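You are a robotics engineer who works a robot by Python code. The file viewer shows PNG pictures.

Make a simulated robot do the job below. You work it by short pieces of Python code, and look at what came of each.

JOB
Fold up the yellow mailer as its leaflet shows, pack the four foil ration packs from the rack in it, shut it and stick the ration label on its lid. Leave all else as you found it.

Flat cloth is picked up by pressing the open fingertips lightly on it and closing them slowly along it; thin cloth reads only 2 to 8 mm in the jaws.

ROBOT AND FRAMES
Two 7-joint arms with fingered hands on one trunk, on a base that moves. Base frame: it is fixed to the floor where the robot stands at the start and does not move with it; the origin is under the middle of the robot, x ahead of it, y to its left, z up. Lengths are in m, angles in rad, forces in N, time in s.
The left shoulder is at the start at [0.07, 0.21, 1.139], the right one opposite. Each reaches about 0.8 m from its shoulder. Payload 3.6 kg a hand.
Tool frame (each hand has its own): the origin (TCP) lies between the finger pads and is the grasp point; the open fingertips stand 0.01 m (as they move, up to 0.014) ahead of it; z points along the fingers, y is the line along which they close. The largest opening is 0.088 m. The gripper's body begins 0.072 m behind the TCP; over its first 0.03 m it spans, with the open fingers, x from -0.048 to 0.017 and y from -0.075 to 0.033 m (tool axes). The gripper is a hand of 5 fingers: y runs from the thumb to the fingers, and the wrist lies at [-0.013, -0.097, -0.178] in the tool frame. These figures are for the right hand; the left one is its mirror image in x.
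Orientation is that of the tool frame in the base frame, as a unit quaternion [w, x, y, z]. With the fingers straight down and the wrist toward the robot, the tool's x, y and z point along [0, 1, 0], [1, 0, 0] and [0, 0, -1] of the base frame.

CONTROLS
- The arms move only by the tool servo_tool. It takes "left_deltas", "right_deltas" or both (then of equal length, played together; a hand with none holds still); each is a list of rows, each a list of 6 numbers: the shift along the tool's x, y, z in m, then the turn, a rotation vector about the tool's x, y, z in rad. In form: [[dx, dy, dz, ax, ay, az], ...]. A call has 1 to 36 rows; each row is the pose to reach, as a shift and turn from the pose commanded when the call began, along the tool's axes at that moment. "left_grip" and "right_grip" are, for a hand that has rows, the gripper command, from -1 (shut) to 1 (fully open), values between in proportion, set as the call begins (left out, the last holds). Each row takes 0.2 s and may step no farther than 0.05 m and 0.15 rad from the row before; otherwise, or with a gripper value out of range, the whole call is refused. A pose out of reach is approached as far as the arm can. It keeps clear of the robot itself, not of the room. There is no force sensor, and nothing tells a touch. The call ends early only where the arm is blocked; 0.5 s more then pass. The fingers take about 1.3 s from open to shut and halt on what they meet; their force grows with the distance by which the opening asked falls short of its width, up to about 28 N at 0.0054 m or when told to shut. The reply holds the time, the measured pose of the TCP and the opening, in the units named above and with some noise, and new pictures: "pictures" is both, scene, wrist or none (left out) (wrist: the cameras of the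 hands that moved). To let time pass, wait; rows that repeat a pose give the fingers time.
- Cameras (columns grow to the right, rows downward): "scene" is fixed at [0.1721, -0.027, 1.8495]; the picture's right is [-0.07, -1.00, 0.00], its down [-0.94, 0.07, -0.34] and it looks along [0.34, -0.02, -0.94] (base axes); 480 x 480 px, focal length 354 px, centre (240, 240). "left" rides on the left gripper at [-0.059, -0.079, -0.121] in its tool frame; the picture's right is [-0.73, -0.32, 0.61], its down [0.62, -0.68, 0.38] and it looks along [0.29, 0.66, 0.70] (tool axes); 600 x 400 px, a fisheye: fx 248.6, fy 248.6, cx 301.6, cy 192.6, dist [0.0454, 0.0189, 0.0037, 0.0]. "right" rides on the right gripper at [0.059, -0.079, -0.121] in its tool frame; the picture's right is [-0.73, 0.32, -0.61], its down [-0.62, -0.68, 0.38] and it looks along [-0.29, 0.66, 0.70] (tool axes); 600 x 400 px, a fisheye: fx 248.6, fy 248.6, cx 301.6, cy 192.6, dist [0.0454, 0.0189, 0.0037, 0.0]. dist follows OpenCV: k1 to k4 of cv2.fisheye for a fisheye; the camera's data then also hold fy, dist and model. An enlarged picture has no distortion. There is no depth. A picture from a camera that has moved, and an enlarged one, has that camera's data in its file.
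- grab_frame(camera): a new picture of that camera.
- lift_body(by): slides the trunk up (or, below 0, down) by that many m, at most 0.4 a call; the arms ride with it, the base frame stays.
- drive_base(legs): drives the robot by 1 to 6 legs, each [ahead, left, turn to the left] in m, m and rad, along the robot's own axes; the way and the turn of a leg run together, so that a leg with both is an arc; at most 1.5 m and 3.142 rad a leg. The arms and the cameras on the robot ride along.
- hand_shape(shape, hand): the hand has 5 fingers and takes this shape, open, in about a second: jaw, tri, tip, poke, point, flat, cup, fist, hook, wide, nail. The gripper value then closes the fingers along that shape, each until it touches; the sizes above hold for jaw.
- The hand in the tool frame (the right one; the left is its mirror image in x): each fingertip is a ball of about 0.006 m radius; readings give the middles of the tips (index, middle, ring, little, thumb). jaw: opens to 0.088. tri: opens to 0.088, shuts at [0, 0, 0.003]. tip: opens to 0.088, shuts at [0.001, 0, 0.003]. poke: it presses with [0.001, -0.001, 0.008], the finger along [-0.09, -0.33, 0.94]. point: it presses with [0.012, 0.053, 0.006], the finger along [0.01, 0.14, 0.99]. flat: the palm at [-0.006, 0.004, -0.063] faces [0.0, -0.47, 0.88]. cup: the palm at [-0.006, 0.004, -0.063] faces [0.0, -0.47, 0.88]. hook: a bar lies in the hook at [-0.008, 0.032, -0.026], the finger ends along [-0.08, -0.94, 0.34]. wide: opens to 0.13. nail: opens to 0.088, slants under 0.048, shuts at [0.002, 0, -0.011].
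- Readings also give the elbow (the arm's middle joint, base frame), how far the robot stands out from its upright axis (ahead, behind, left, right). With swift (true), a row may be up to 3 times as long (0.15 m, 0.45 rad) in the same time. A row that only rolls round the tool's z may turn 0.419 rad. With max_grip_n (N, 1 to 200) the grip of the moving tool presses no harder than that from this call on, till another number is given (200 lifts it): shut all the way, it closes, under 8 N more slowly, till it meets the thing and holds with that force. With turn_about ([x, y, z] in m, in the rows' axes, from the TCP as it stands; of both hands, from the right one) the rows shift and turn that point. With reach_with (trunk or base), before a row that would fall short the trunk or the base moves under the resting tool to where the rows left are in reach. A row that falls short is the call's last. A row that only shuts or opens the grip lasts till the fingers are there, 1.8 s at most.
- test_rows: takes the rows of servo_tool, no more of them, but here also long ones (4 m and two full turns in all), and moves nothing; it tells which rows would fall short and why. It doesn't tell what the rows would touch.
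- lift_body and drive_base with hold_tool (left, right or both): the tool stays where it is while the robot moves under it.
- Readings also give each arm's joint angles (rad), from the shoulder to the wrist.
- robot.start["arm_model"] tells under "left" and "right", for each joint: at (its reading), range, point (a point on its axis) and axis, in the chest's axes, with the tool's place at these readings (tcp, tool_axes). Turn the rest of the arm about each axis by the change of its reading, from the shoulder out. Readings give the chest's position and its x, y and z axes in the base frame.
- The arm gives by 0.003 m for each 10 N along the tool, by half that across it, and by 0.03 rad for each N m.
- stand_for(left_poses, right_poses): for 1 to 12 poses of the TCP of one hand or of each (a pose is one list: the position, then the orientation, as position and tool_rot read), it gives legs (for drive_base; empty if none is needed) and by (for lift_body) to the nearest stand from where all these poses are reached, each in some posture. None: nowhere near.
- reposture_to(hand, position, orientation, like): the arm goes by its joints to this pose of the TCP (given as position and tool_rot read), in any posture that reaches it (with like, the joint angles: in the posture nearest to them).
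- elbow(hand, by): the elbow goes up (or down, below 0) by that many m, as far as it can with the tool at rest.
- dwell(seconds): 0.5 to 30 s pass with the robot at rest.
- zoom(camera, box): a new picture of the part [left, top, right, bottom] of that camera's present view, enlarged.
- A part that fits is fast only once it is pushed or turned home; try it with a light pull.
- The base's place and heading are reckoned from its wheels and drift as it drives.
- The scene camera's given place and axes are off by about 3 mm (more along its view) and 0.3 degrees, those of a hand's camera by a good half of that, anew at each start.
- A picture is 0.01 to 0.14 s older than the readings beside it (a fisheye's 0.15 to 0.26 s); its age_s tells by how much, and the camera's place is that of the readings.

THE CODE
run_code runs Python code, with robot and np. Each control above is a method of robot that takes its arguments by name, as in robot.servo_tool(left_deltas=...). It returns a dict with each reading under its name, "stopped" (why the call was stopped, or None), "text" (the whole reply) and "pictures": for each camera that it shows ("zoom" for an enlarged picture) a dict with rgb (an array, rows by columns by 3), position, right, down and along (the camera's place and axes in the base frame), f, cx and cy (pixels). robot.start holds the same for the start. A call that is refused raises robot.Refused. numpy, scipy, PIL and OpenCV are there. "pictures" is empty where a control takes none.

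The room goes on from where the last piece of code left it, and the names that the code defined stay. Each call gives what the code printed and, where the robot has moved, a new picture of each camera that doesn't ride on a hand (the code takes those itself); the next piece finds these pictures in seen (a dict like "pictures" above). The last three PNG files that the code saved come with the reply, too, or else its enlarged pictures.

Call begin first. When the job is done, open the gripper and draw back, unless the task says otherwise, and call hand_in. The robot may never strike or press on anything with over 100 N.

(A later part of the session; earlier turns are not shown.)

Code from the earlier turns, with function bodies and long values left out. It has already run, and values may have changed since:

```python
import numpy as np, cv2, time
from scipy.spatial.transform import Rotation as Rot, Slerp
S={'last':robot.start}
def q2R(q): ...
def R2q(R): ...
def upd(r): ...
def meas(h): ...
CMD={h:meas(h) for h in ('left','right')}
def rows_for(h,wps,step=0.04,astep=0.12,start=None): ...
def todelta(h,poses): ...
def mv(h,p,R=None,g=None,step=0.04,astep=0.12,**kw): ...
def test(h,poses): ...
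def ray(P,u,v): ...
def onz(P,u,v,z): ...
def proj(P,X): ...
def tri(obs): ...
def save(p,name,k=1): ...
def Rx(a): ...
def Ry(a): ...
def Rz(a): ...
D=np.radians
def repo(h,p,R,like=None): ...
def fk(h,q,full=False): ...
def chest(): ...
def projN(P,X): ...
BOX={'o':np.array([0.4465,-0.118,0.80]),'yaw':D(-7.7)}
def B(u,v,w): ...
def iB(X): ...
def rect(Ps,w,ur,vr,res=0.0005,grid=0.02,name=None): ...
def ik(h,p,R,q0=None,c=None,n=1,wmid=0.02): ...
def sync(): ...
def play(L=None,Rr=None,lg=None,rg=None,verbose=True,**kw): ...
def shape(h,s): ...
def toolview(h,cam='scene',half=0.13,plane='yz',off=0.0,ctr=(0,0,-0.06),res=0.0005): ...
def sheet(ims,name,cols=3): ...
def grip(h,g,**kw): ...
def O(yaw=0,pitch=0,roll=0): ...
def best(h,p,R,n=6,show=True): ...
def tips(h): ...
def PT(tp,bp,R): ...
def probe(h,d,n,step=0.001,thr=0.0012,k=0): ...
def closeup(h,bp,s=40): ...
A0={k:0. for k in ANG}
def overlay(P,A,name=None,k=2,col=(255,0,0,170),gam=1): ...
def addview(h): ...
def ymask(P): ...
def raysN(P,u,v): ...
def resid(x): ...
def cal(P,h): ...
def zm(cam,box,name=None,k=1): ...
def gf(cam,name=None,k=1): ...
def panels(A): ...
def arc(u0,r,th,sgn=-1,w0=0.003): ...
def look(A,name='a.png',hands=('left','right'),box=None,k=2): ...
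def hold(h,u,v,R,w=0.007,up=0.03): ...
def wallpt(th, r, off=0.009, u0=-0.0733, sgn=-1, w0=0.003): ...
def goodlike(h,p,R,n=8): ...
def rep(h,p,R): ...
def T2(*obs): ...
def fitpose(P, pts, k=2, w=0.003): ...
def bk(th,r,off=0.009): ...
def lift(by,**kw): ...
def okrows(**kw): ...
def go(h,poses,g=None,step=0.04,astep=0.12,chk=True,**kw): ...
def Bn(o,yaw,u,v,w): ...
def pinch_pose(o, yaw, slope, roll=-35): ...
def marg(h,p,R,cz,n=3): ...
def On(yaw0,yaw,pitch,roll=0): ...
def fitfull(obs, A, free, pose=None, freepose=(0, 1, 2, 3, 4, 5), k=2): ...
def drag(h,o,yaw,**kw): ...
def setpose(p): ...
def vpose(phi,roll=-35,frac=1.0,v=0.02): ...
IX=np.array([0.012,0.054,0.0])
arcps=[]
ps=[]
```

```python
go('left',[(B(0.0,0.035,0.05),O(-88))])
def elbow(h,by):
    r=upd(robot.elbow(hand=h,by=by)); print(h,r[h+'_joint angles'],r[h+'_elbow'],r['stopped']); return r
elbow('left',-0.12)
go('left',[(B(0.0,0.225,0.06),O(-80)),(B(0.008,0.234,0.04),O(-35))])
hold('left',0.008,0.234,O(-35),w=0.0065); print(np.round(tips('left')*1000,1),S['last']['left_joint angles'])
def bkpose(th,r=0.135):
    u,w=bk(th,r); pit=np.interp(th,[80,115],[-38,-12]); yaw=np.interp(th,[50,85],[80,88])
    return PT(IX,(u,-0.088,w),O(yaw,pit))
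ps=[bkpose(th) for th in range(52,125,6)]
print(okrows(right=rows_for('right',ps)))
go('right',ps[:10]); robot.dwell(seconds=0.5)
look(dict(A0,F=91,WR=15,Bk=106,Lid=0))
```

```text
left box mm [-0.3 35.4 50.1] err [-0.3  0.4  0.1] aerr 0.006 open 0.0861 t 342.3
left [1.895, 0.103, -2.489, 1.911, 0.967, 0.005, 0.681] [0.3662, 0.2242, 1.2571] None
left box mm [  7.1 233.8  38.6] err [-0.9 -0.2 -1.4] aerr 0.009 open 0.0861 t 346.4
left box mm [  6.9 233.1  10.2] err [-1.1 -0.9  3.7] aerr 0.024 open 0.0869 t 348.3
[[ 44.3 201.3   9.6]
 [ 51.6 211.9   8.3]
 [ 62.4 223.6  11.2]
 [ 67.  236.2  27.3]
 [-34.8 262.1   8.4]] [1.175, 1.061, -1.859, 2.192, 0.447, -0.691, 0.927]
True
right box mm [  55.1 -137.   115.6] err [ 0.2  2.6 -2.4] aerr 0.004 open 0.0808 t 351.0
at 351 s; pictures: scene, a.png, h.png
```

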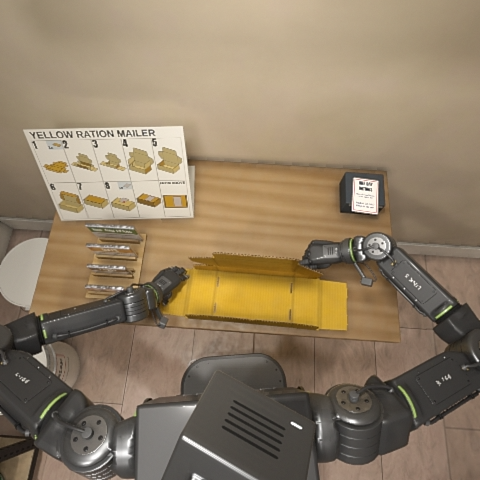

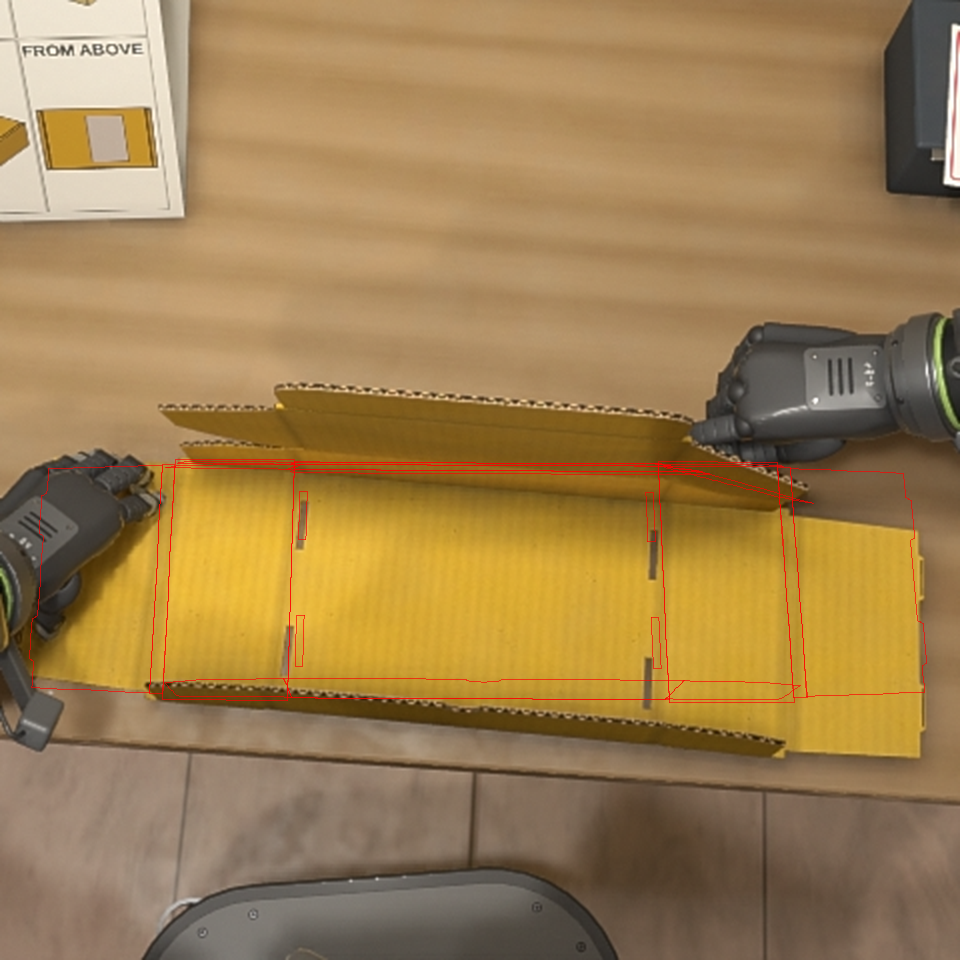

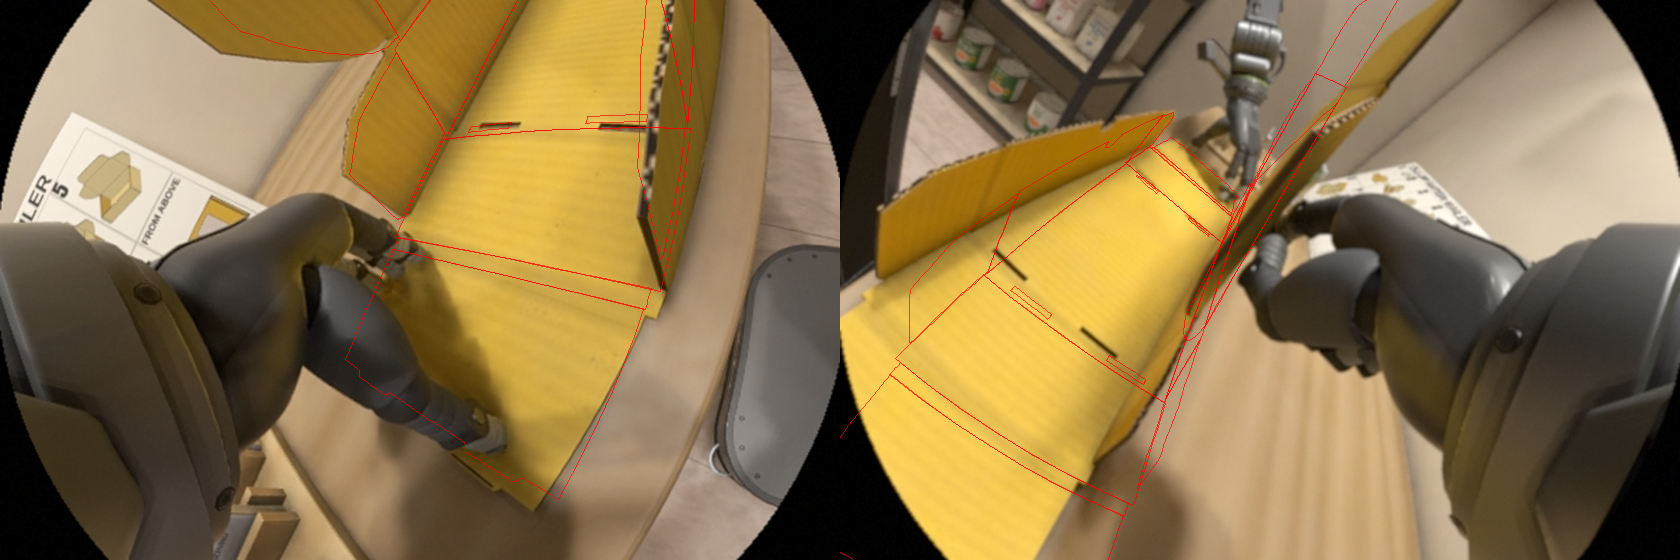

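```python
Z=S['Z']; PR=S['right']; PL=S['left']
p,A=fitfull([(Z,'IR',10,917,531),(Z,'IR',1,919,757),(Z,'slotR1',2,657,531),(Z,'slotR-1',2,650,709),(Z,'slotL1',2,299,501),(Z,'slotL-1',2,283,676),(Z,'WL',7,159,408),(Z,'BL',3,181,444),(Z,'FL',3,146,685),(Z,'Lid',2,276,406)],dict(A0,F=91,WR=15,Bk=97),['F','Bk','Lid'],freepose=(0,1,5)); setpose(p)
print(np.round(tips('right')*1000,1))
mv('left',CMD['left'][0]+[0,0,-0.002])
def bkpose(th,r,v=-0.085):
    u,w=bk(th,r); pit=np.interp(th,[90,115],[-20,-8])
    return PT(IX,(u,v,w),O(92,pit))
ps=[bkpose(th,r) for th,r in ((100,0.128),(105,0.120),(110,0.113),(115,0.106),(120,0.100),(125,0.095),(129,0.091))]
go('right',ps); robot.dwell(seconds=0.5); print(np.round(tips('right')*1000,1))
look(dict(A0,F=91,WR=15,Bk=128,Lid=0))
```

```text
pose [-15.3   4.1   0. ] [ 0.   0.  -4.6] {'F': 89.9, 'Bk': 93.9, 'Lid': 3.2} res [3.4 3.  1.  0.9 0.8 0.8 4.8 0.2 1.2 6.1]
BOX [ 0.36   -0.0834  0.8   ] -9.086519288300186
[[  68.5  -87.6  131.6]
 [  89.7 -155.4  159.8]
 [ 104.2 -159.1  161.5]
 [ 113.2 -159.   166.3]
 [  65.9 -118.   146. ]]
left box mm [  3.7 230.9   9.6] err [-0.9 -0.2  5.1] aerr 0.028 open 0.0823 t 352.3
right box mm [  36.6 -136.1   72.6] err [-0.3  1.9  0.7] aerr 0.007 open 0.0002 t 354.4
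[[  22.9  -82.6   80.3]
 [  44.  -148.4  119.8]
 [  58.4 -152.   122.4]
 [  67.4 -151.   127.1]
 [  20.8 -113.8   99.3]]
at 358 s; pictures: scene, a.png, h.png
```

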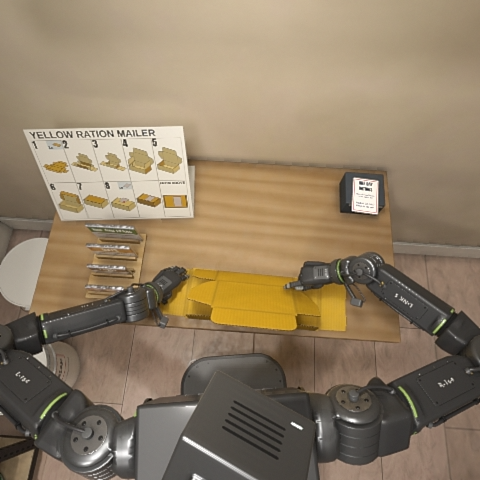

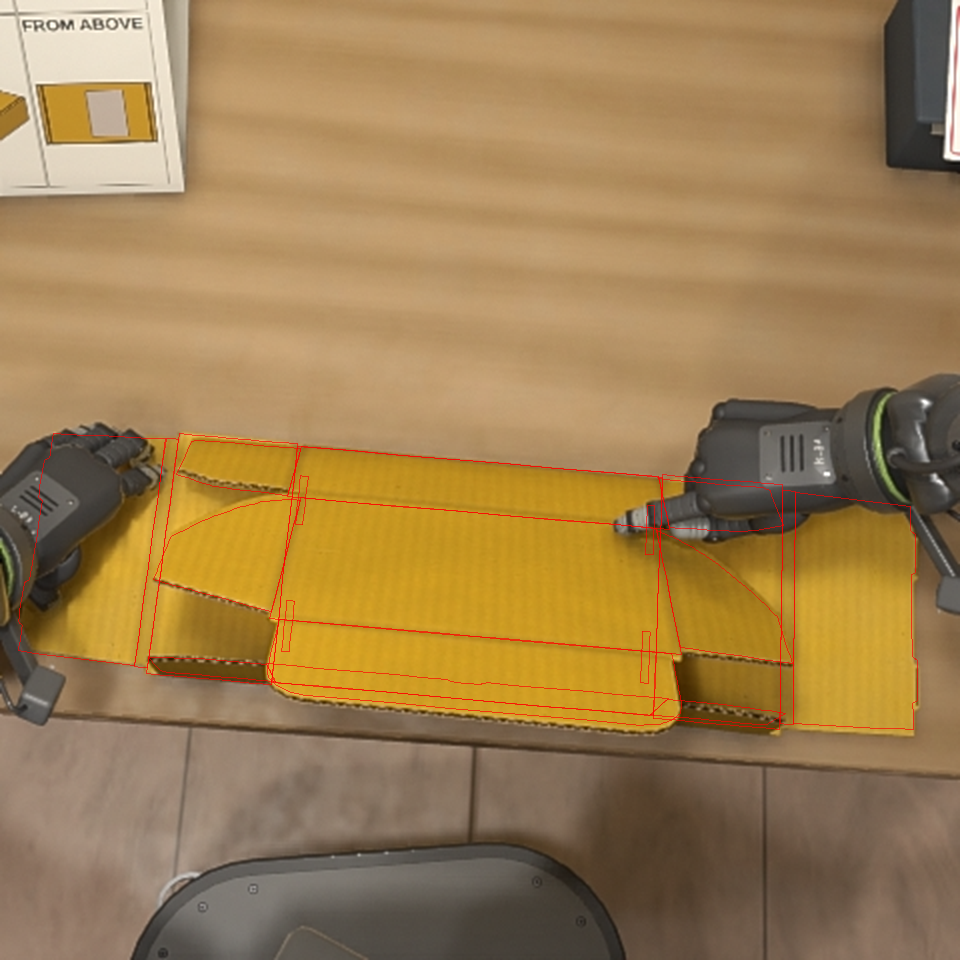

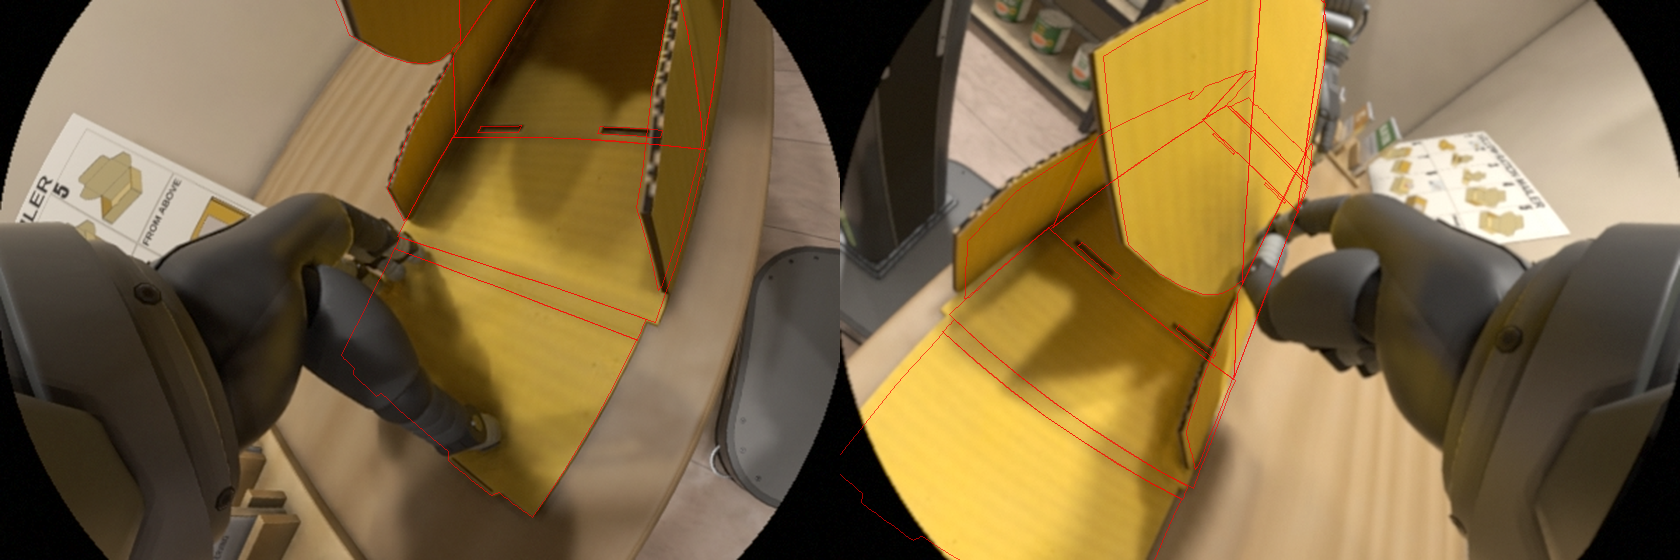

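```python
go('right',[bkpose(132,0.089)]); robot.dwell(seconds=5)
ps=[bkpose(th,r) for th,r in ((125,0.093),(118,0.097),(110,0.1),(102,0.1),(94,0.1),(86,0.1),(78,0.1),(68,0.1),(60,0.1))]
go('right',ps); robot.dwell(seconds=1)
look(dict(A0,F=91,WR=15,Bk=80,Lid=0))
```

```text
right box mm [  33.  -136.3   66.5] err [-1.3  1.7 -1.1] aerr 0.007 open 0.0 t 361.0
right box mm [ 141.7 -133.8   64.5] err [-3.1  1.5 -2.1] aerr 0.007 open 0.0807 t 369.5
at 373 s; pictures: scene, a.png, h.png
```

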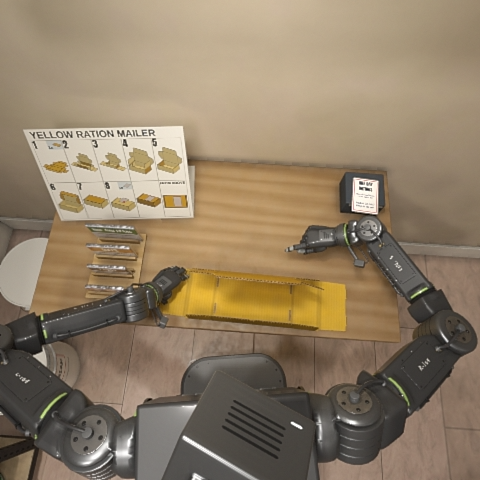

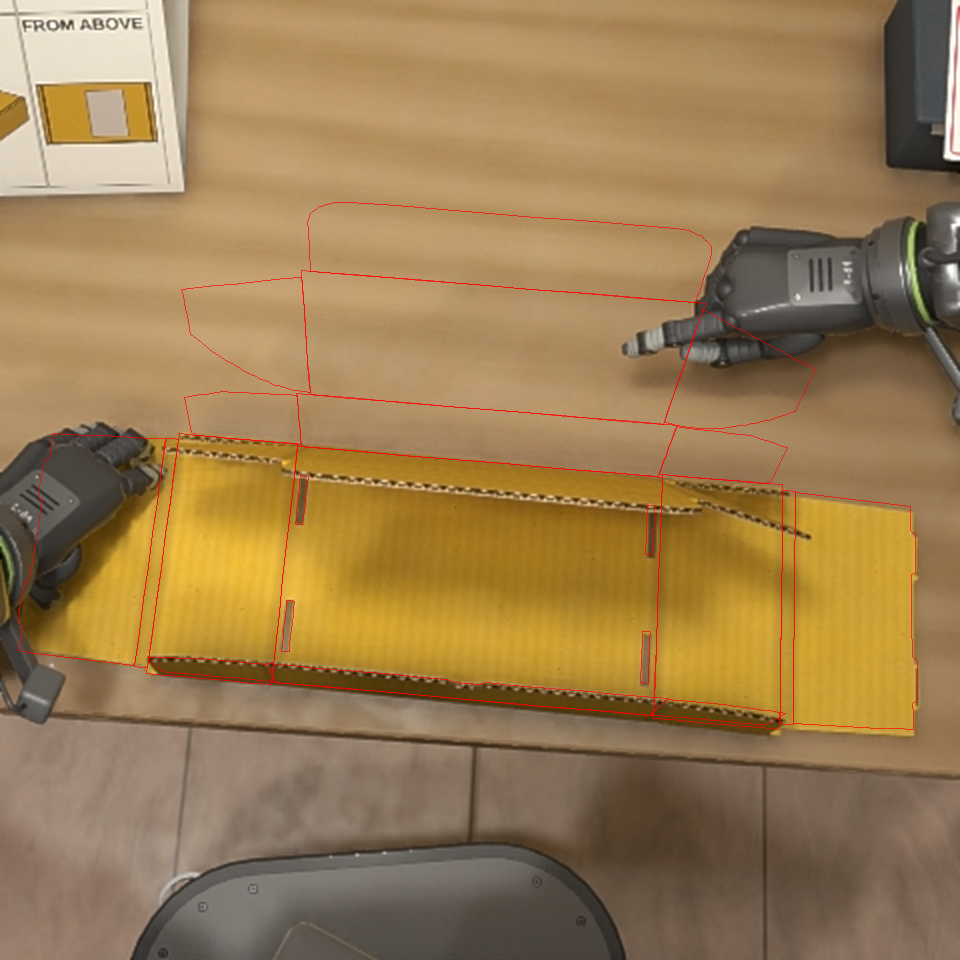

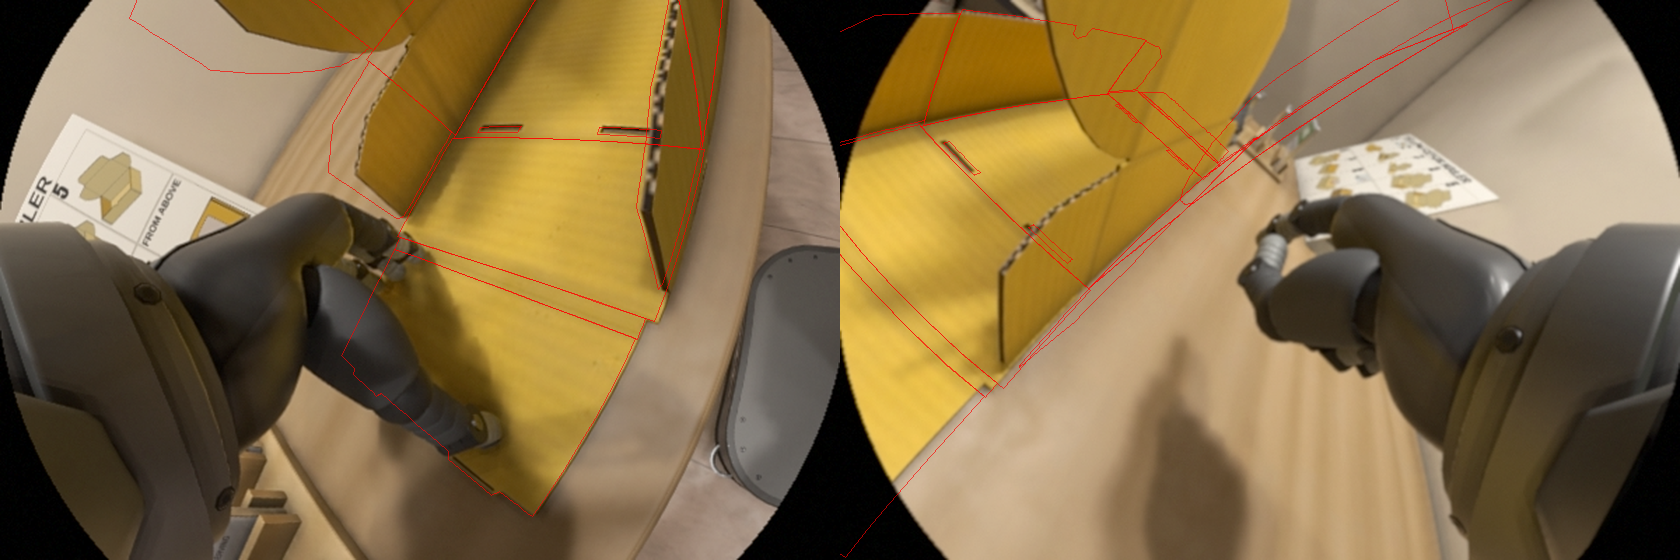

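```python
go('right',[PT(IX,(0.13,-0.24,0.13),O(80,-20)),PT(IX,(-0.02,-0.24,0.15),O(55,-20))])
lift(0.1,hold_tool='both')
def bkin(th,r,v=-0.04,yaw=38):
    u,w=bk(th,r,off=-0.006); return PT(IX,(u,v,w),O(yaw,-28))
go('right',[PT(IX,(-0.02,-0.06,0.14),O(40,-28)),bkin(112,0.135)])
go('right',[bkin(th,0.135) for th in (105,98,91,84,78,72)]); robot.dwell(seconds=1)
look(dict(A0,F=91,WR=15,Bk=72,Lid=0),'b.png',hands=None)
go('right',[bkin(th,0.135) for th in (80,88,96,104,112)]); robot.dwell(seconds=1)
look(dict(A0,F=91,WR=15,Bk=92,Lid=0))
```

```text
right box mm [ -41.9 -286.   131.4] err [-2.7  2.5 -0.1] aerr 0.003 open 0.0807 t 378.6
[-0.0008, -0.0023, 1.2813] None [array([ 0.1, -1.4,  6.4]), array([-3.6,  1.8, -0.6])]
right box mm [-16.  -74.8  98.8] err [-2.9  4.  -1.8] aerr 0.005 open 0.0807 t 383.9
right box mm [ 77.  -74.8 106. ] err [-2.1  4.1 -1.9] aerr 0.006 open 0.0001 t 387.1
right box mm [-14.6 -75.6 100.7] err [-1.6  3.2  0.1] aerr 0.005 open 0.0 t 391.9
at 396 s; pictures: scene, b.png, a.png, h.png
```

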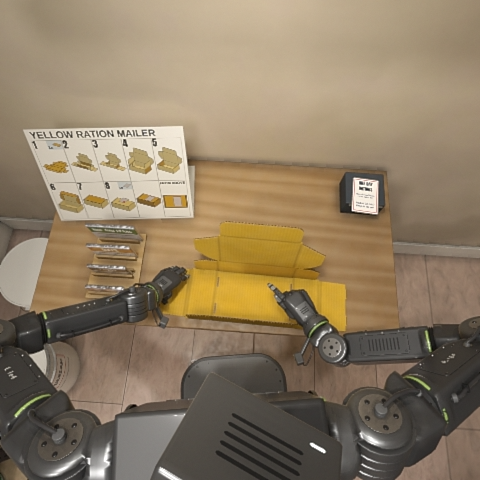

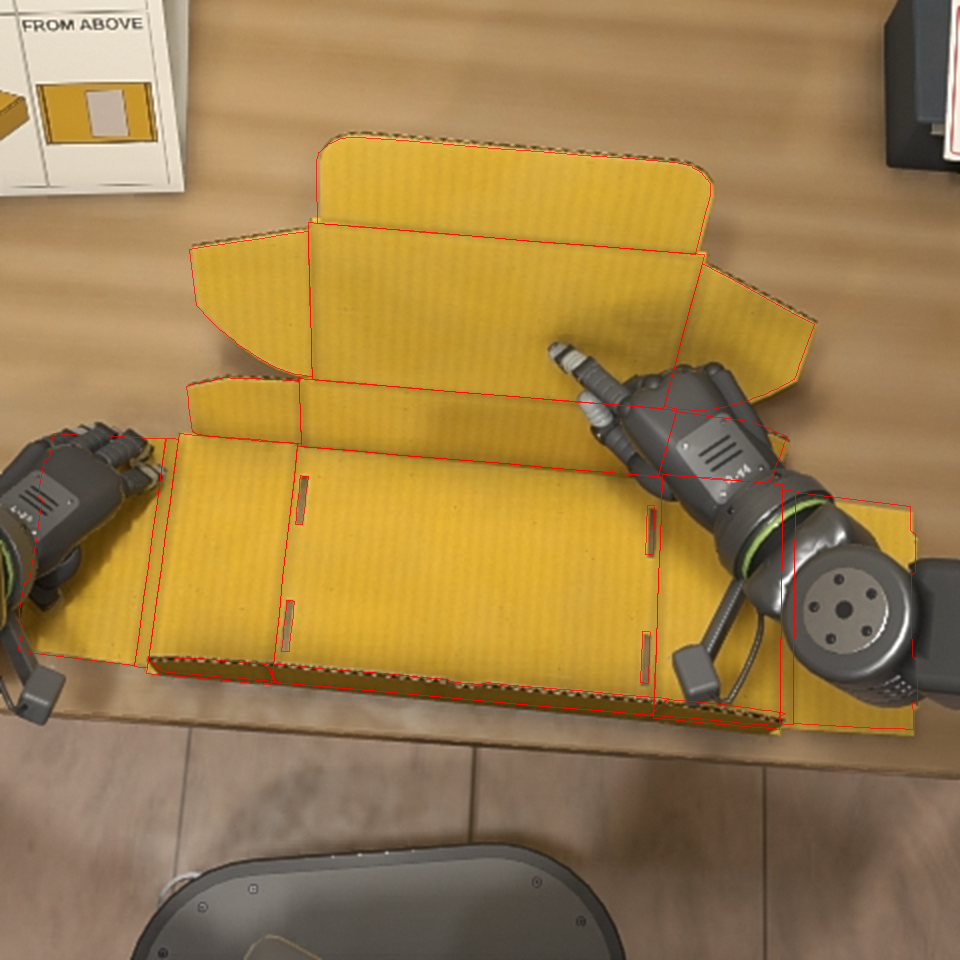

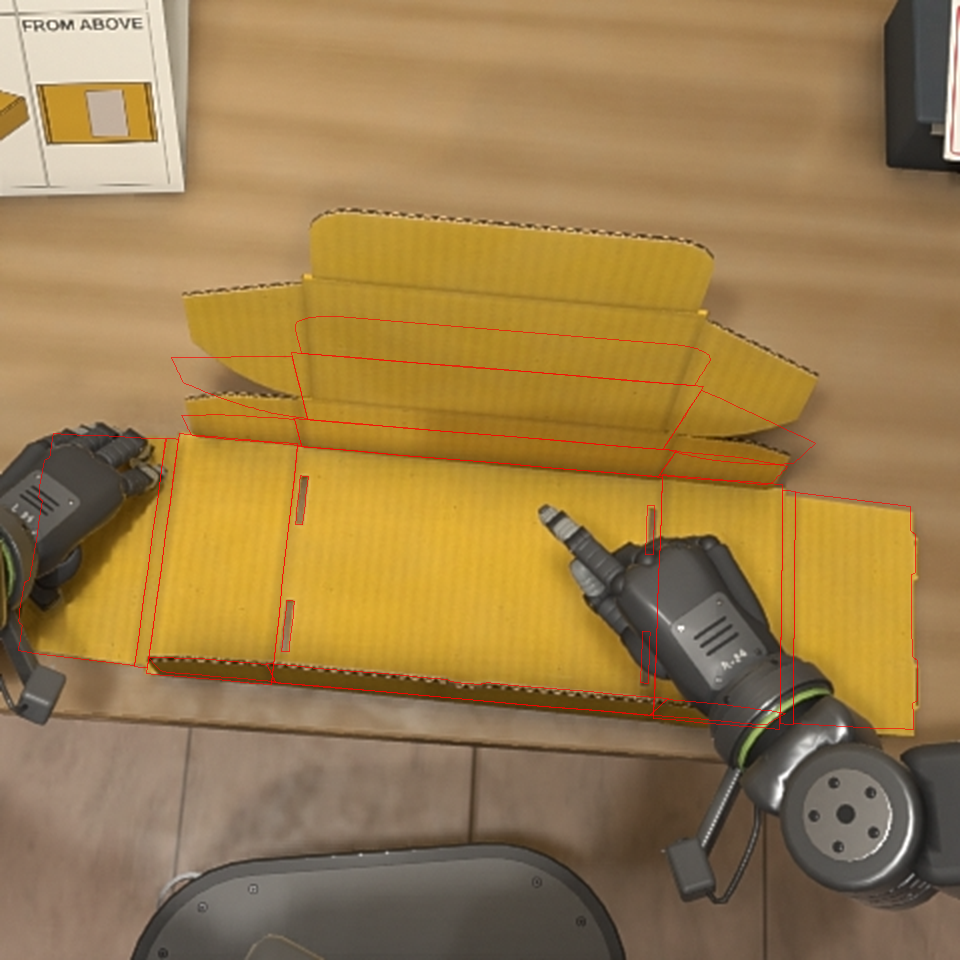

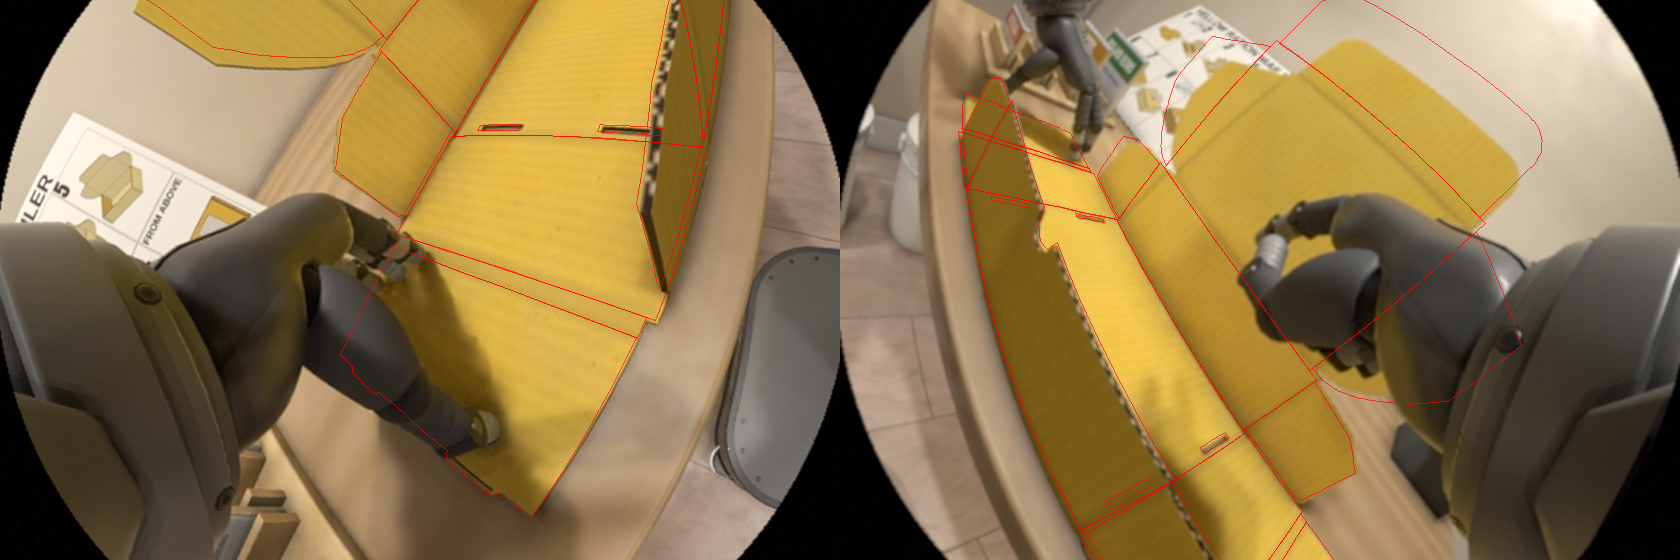

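```python
go('right',[PT(IX,(0.0,-0.24,0.15),O(55,-20)),PT(IX,(0.12,-0.24,0.14),O(80,-15)),PT(IX,(0.125,-0.09,0.125),O(88,-15))])
def bkpose(th,r,v=-0.085):
    u,w=bk(th,r); return PT(IX,(u,v,w),O(90,-15))
go('right',[bkpose(th,0.12) for th in (78,83,87,91)]); robot.dwell(seconds=2)
go('right',[bkpose(th,0.12) for th in (86,80,72)]+[PT(IX,(0.12,-0.24,0.14),O(80,-15))])
look(dict(A0,F=91,WR=15,Bk=90,Lid=0))
```

```text
right box mm [ 132.7 -139.9  108.6] err [-2.5  2.7 -2.4] aerr 0.004 open 0.0 t 401.6
right box mm [  90.4 -134.4  107.8] err [-1.8  2.8 -1.4] aerr 0.008 open 0.0 t 403.8
right box mm [ 118.8 -289.3  125.5] err [-4.   4.1 -0.5] aerr 0.007 open 0.0 t 409.7
at 412 s; pictures: scene, a.png, h.png
```

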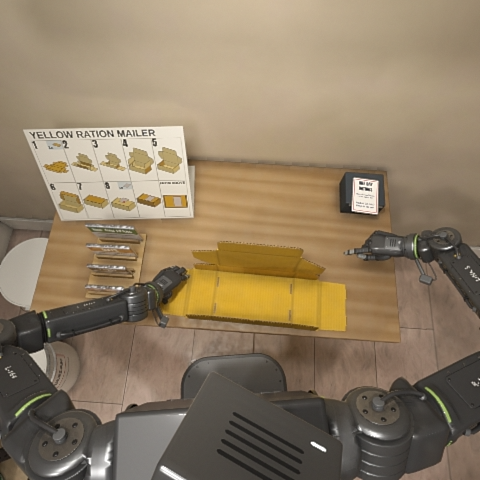

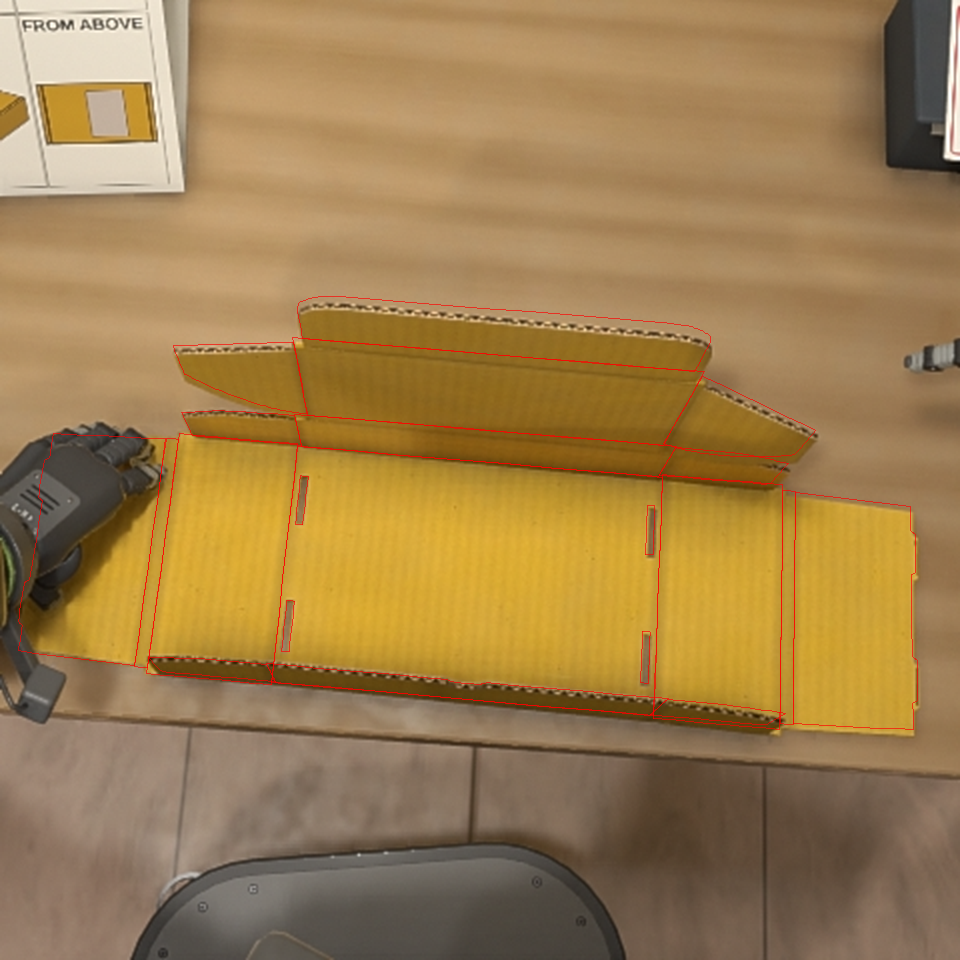

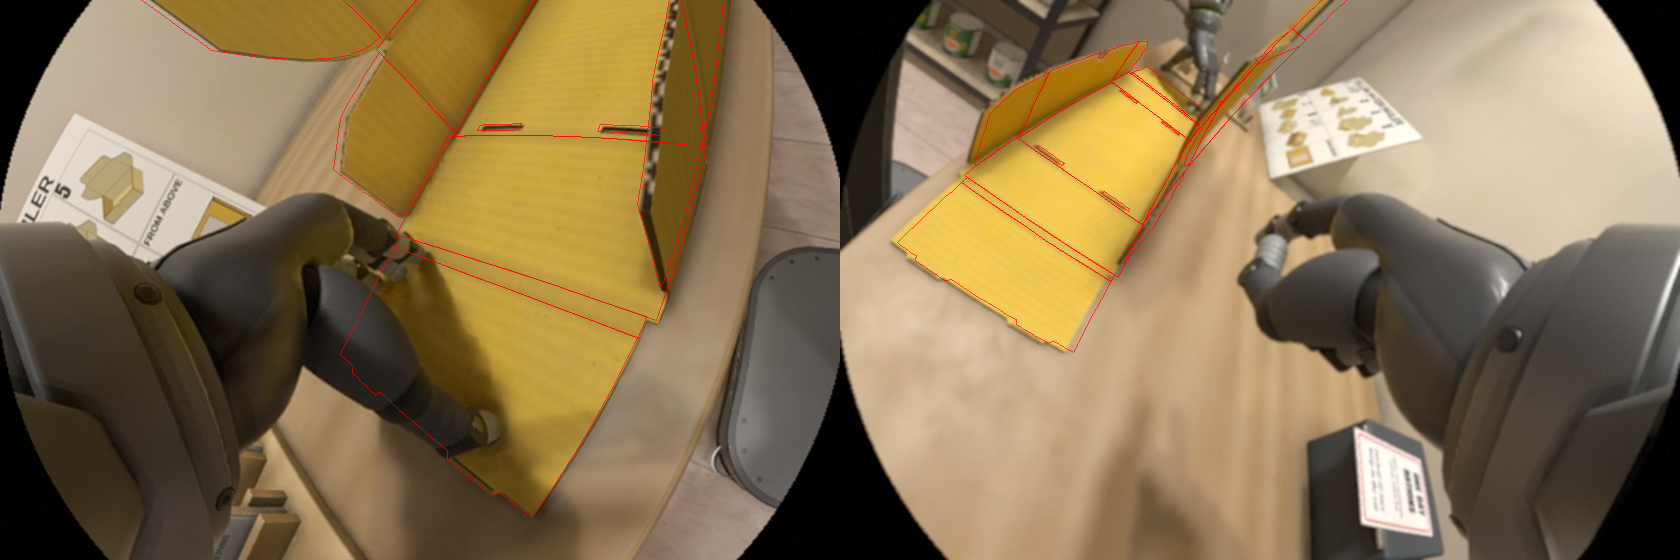

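```python
def handmodel(h,sh,op=0.088):
    S_=[]
    def chain(nm,pts):
        for i in range(len(pts)-1):
            a,b=np.array(pts[i],float),np.array(pts[i+1],float); n=max(2,int(np.linalg.norm(b[:3]-a[:3])/7)+1)
            for s in np.linspace(0,1,n): S_.append((nm+str(i),a+(b-a)*s))
    curl={'mid':[(-9,30,-62,9),(-9,25,-22,7),(-8,2,-24,6.5),(-8,-7,-44,6)],'ring':[(-22,27,-63,9),(-22,22,-26,7),(-21,1,-28,6.5),(-21,-8,-47,6)],'lit':[(-35,22,-66,9),(-34,16,-34,7),(-32,0,-36,6.5),(-31,-8,-51,6)]}
    s=np.clip(op/0.088,0,1); L=lambda a,b: tuple(np.array(a)*(1-s)+np.array(b)*s)
    idx=[(5,30,-62,9),L((5,26,-26,7),(5,43,-27,7)),L((5,17,-6,6.5),(5,49,-8,6.5)),L((5,6,3,6),(5,49,2,6))]
    thb=[(4,-19,-70,13),L((2,-21,-42,10),(2,-36,-43,10)),L((0,-13,-13,7),(0,-44,-14,7)),L((0,-7,3,6),(0,-49,1,6))]
    if sh=='point':
        chain('idx',[(5,30,-62,9),(9,45,-28,7),(11,52,-9,6.5),(12,54,0,6)]); chain('thb',[(8,-18,-72,13),(16,-6,-47,10),(17,14,-27,7),(16,28,-23,6)])
    elif sh=='poke':
        chain('idx',[(5,30,-62,9),(4,22,-27,7),(3,11,-7,6.5),(2,2,3,6)]); chain('thb',[(6,-19,-70,13),(12,-35,-45,10),(12,-14,-22,7),(10,1,-32,6)])
    else: chain('idx',idx); chain('thb',thb)
    if sh in('jaw','tri'):
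        chain('mid',[(-9,)+q[1:] for q in idx]); 
    else: chain('mid',curl['mid'])
    if sh=='jaw':
        chain('ring',[(-23,q[1],q[2]-2,q[3]) for q in idx]); chain('lit',[(-35,22,-66,9)]+[(-36,q[1]-2,q[2]-(8,13,15)[i],q[3]) for i,q in enumerate(idx[1:])])
    else: chain('ring',curl['ring']); chain('lit',curl['lit'])
    for x in (3,-14,-33): chain('palm',[(x,22,-68,12),(x*0.7-4,-35,-100,16)])
    chain('wrist',[(-13,-50,-118,32),(-13,-75,-150,35),(-13,-97,-178,42)])
    chain('cam',[(20,-70,-135,8),(59,-79,-121,8)]); S_.append(('cam',np.array([59,-79,-121,18.])))
    N=[n for n,_ in S_]; X=np.array([x for _,x in S_])/1000
    if h=='left': X[:,0]*=-1
    return N,X
def polydist(pl,X):
    o=pl[0]; n=np.zeros(3)
    for i in range(len(pl)): n+=np.cross(pl[i]-o,pl[(i+1)%len(pl)]-o)
    n/=np.linalg.norm(n); e1=(pl[1]-o)/np.linalg.norm(pl[1]-o); e2=np.cross(n,e1)
    P2=np.c_[(pl-o)@e1,(pl-o)@e2]*1000; Q=np.c_[(X-o)@e1,(X-o)@e2]*1000; dn=(X-o)@n
    c=P2.astype(np.float32).reshape(-1,1,2)
    dp=np.array([max(0,-cv2.pointPolygonTest(c,(float(a),float(b)),True)) for a,b in Q])/1000
    return np.hypot(dn,dp)
def clear(h,sh,pose,A,op=0.088,thr=0.006,skip=()):
    N,X=handmodel(h,sh,op); p,R=pose; W=(X[:,:3]@R.T+p-BOX['o'])@Rz(BOX['yaw']); out={}
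    for nm,pl in panels(A).items():
        if nm.startswith('slot'): continue
        d=polydist(pl,W)-X[:,3]-0.0015
        for i in np.nonzero(d<thr)[0]:
            k=(N[i],nm)
            if k not in skip: out[k]=min(out.get(k,1),d[i])
    d=W[:,2]-X[:,3]
    for i in np.nonzero(d<thr)[0]: out[(N[i],'table')]=min(out.get((N[i],'table'),1),d[i])
    return ' '.join('%s/%s:%.0f'%(a,b,v*1000) for (a,b),v in sorted(out.items(),key=lambda t:t[1]))
def earpt(nm,phi,a=0.05,off=0.009):
    q=-1 if nm[0]=='F' else 1; s=1 if nm[1]=='L' else -1; c,sn=np.cos(D(phi)),np.sin(D(phi))
    return q*(0.0733-a*sn+off*c), s*(0.1124+a*c+off*sn)
def earpose(nm,phi,w,yaw,pit,a=0.05):
    u,v=earpt(nm,phi,a); s=1 if nm[1]=='L' else -1
    return PT(IX*[-s,1,1],(u,v,w),O(-s*yaw,pit))
A=dict(A0,F=91,Bk=91,WR=17)
def BRpose(nm,phi): return earpose(nm,phi,0.032,np.interp(phi,[0,50,125],[95,85,62]),np.interp(phi,[0,125],[-22,-22]),0.052)
def FRpose(nm,phi): return earpose(nm,phi,np.interp(phi,[0,60,110],[0.035,0.035,0.045]),np.interp(phi,[0,90,125],[55,70,75]),np.interp(phi,[0,110],[-5,15]),0.052)
for phi in (-15,0,30,60,90,110,125): print('BR',phi,clear('right','point',BRpose('BR',phi),dict(A,BR=max(phi,0))))
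for phi in (-15,0,30,60,90,110,125): print('FR',phi,clear('right','point',FRpose('FR',phi),dict(A,BR=90,FR=max(phi,0))))
```

```text
BR -15 
BR 0 idx2/BR:2 idx1/BR:3
BR 30 idx2/BR:2 idx1/BR:5
BR 60 idx2/BR:2
BR 90 idx2/BR:2
BR 110 idx2/BR:1
BR 125 idx2/BR:1 idx1/BR:6
FR -15 
FR 0 idx2/FR:2 idx1/FR:3 idx0/FR:6
FR 30 idx2/FR:2 idx1/FR:3
FR 60 idx2/FR:2 idx1/FR:2
FR 90 idx2/FR:2 idx1/FR:2 idx0/FR:5
FR 110 idx1/FR:1 idx2/FR:1 idx0/FR:5
FR 125 idx1/FR:1 idx2/FR:1 idx0/FR:4
at 412 s; pictures: none, as the robot has not moved
```

```python
def gob(Lp=None,Rp=None,lg=None,rg=None,step=0.04,astep=0.12,**kw):
    Lr=rows_for('left',Lp,step,astep); Rr=rows_for('right',Rp,step,astep)
    n=max(len(Lr),len(Rr)); Lr+= [Lr[-1]]*(n-len(Lr)); Rr+=[Rr[-1]]*(n-len(Rr))
    if not okrows(left=Lr,right=Rr): raise RuntimeError('unreachable')
    r=play(L=Lr,Rr=Rr,lg=lg,rg=rg,**kw)
    if not S['ok']: raise RuntimeError('stopped')
go('left',[(B(0.005,0.24,0.10),O(-40))])
R=O(35,0); p1=PT(IX,(0.055,-0.03,0.014),R)
print(clear('right','point',p1,A))
go('right',[PT(IX,(0.0,-0.24,0.14),O(60,-10)),PT(IX,(0.03,-0.04,0.12),R),p1])
go('right',[PT(IX,(0.097,-0.03,0.014),R)],step=0.008)
BOX['o']=B(0.030,0,0)
go('right',[PT(IX,(0.04,-0.035,0.03),R),PT(IX,(0.01,-0.05,0.12),R),PT(IX,(0.0,-0.24,0.12),O(70,-15))])
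look(A,hands=None)
```

```text
left box mm [  2.1 240.7  98.8] err [-2.9  0.7 -1.2] aerr 0.007 open 0.0859 t 415.8
idx2/floor:4 palm0/Lid:4 palm0/Bk:4 lit0/Lid:6 lit0/Bk:6
right box mm [ 14.3 -68.2  13.2] err [-3.4  2.6 -0.8] aerr 0.007 open 0.0 t 420.0
right box mm [ 56.8 -67.6  12.2] err [-2.8  3.2 -1.8] aerr 0.009 open 0.0808 t 421.7
right box mm [  -9.5 -289.1  104.7] err [-2.9  4.1 -1.3] aerr 0.004 open 0.0808 t 425.6
at 426 s; pictures: scene, a.png
```

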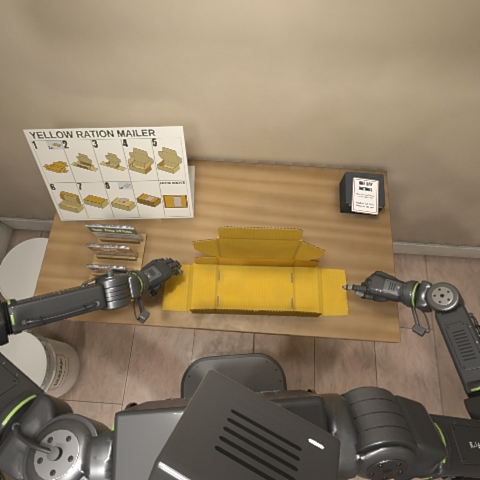

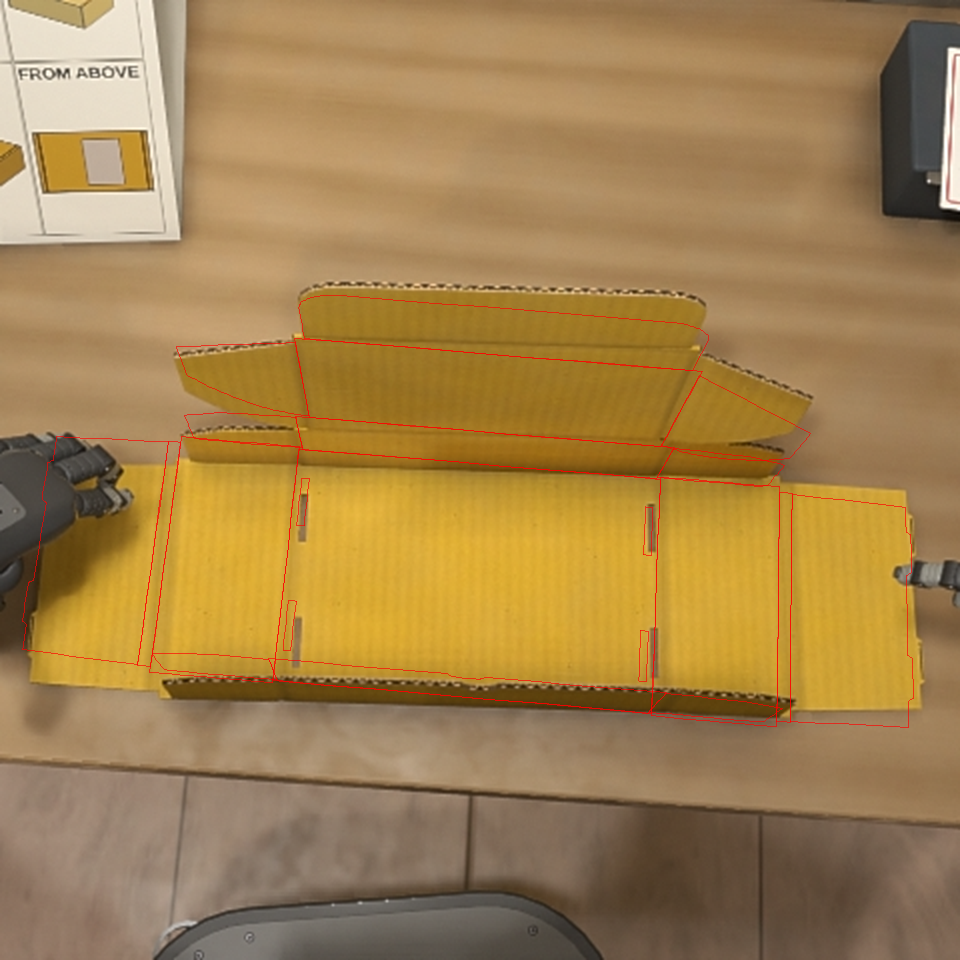

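```python
def resync(h,n=3):
    es=[]
    p,R=CMD[h]
    for d in ([0.004,0,0.004],[-0.004,0,0.004],[0,0,0]):
        mv(h,p+np.array(d),verbose=False); es.append(np.r_[meas(h)[0]-CMD[h][0],Rot.from_matrix(R.T@meas(h)[1]).as_rotvec()])
    e=np.mean(es,0); CMD[h]=(p+e[:3],R@Rot.from_rotvec(e[3:]*0.7).as_matrix()); print(h,'offset',np.round(e*1000,1))
resync('right'); resync('left')
Z=S['Z']
p,A=fitfull([(Z,'IR',10,905,491),(Z,'IR',1,920,708),(Z,'IL',1,30,682),(Z,'slotR1',2,655,504),(Z,'slotR-1',2,658,678),(Z,'slotL1',2,300,494),(Z,'slotL-1',2,292,667),(Z,'WL',7,174,356),(Z,'BL',3,181,436),(Z,'FL',3,163,681),(Z,'FR',3,795,701),(Z,'WR',7,811,400)],dict(A0,F=91,WR=17,Bk=88),['F','Bk','WR'],freepose=(0,1,5)); setpose(p)
pl=(B(-0.008,0.04,0.007),O(-88)); print(clear('left','jaw',pl,A))
go('left',[(B(-0.008,0.2,0.10),O(-80)),(B(-0.008,0.04,0.06),O(-88))])
hold('left',-0.008,0.04,O(-88),w=0.0065); print(S['last']['left_joint angles'])
```

```text
right offset [-2.1  3.7 -0.3  1.7  4.2 -2.1]
left offset [-1.1  0.7 -1.4 -5.9  0.6 -0.9]
pose [-3.9 -3.6  0. ] [0.  0.  3.3] {'F': 89.7, 'Bk': 88.5, 'WR': 13.0} res [0.5 0.3 0.2 0.7 0.4 0.6 0.4 0.2 1.2 0.4 0.4 0.9]
BOX [ 0.3852 -0.0911  0.8   ] -5.82156253717503
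idx2/floor:-5 mid2/floor:-5 thb2/floor:-4 ring2/floor:-3 idx2/table:-1 mid2/table:-1 thb2/table:0 ring2/table:1 idx1/floor:4 mid1/floor:4
left box mm [-9.2 39.  60.1] err [-1.2 -1.   0.1] aerr 0.006 open 0.0859 t 432.5
left box mm [-7.8 39.4 11.4] err [ 0.2 -0.6  4.9] aerr 0.012 open 0.0852 t 434.2
[1.237, 0.281, -2.133, 1.538, 1.529, -0.304, -0.45]
at 434 s; pictures: scene
```

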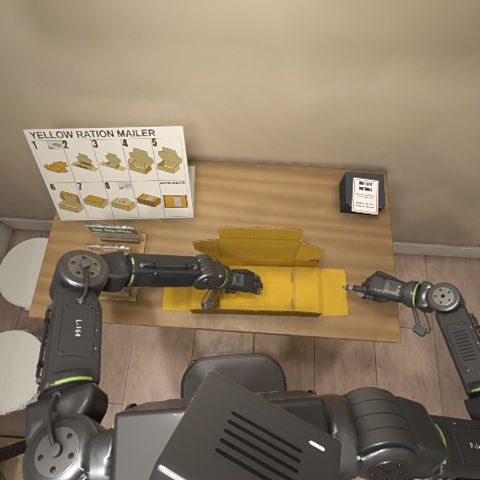

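```python
lift(-0.06,hold_tool='both')
go('right',[PT(IX,(0.04,-0.24,0.08),O(80,-20)),PT(IX,(0.095,-0.205,0.045),O(92,-22)),BRpose('BR',-15)])
go('right',[BRpose('BR',f) for f in range(0,126,12)]+[BRpose('BR',126)]); robot.dwell(seconds=3)
look(dict(A,BR=125),'b.png',hands=None)
go('right',[BRpose('BR',f) for f in (115,104,93,82,70,60)]); robot.dwell(seconds=0.5)
look(dict(A,BR=90))
```

```text
[0.0006, -0.0016, 1.2255] None [array([-2.1, -1.2,  4.9]), array([-1.6, -0.7,  0.2])]
right box mm [ 111.1 -209.3   10.4] err [-0.7 -0.1 -1.4] aerr 0.005 open 0.0808 t 438.2
right box mm [  11.5 -138.7   11.6] err [-1.5  0.3 -0.2] aerr 0.011 open 0.0808 t 441.3
right box mm [  37.4 -198.7   12.8] err [-0.2 -1.2  1. ] aerr 0.005 open 0.0804 t 446.1
at 447 s; pictures: scene, b.png, a.png, h.png
```

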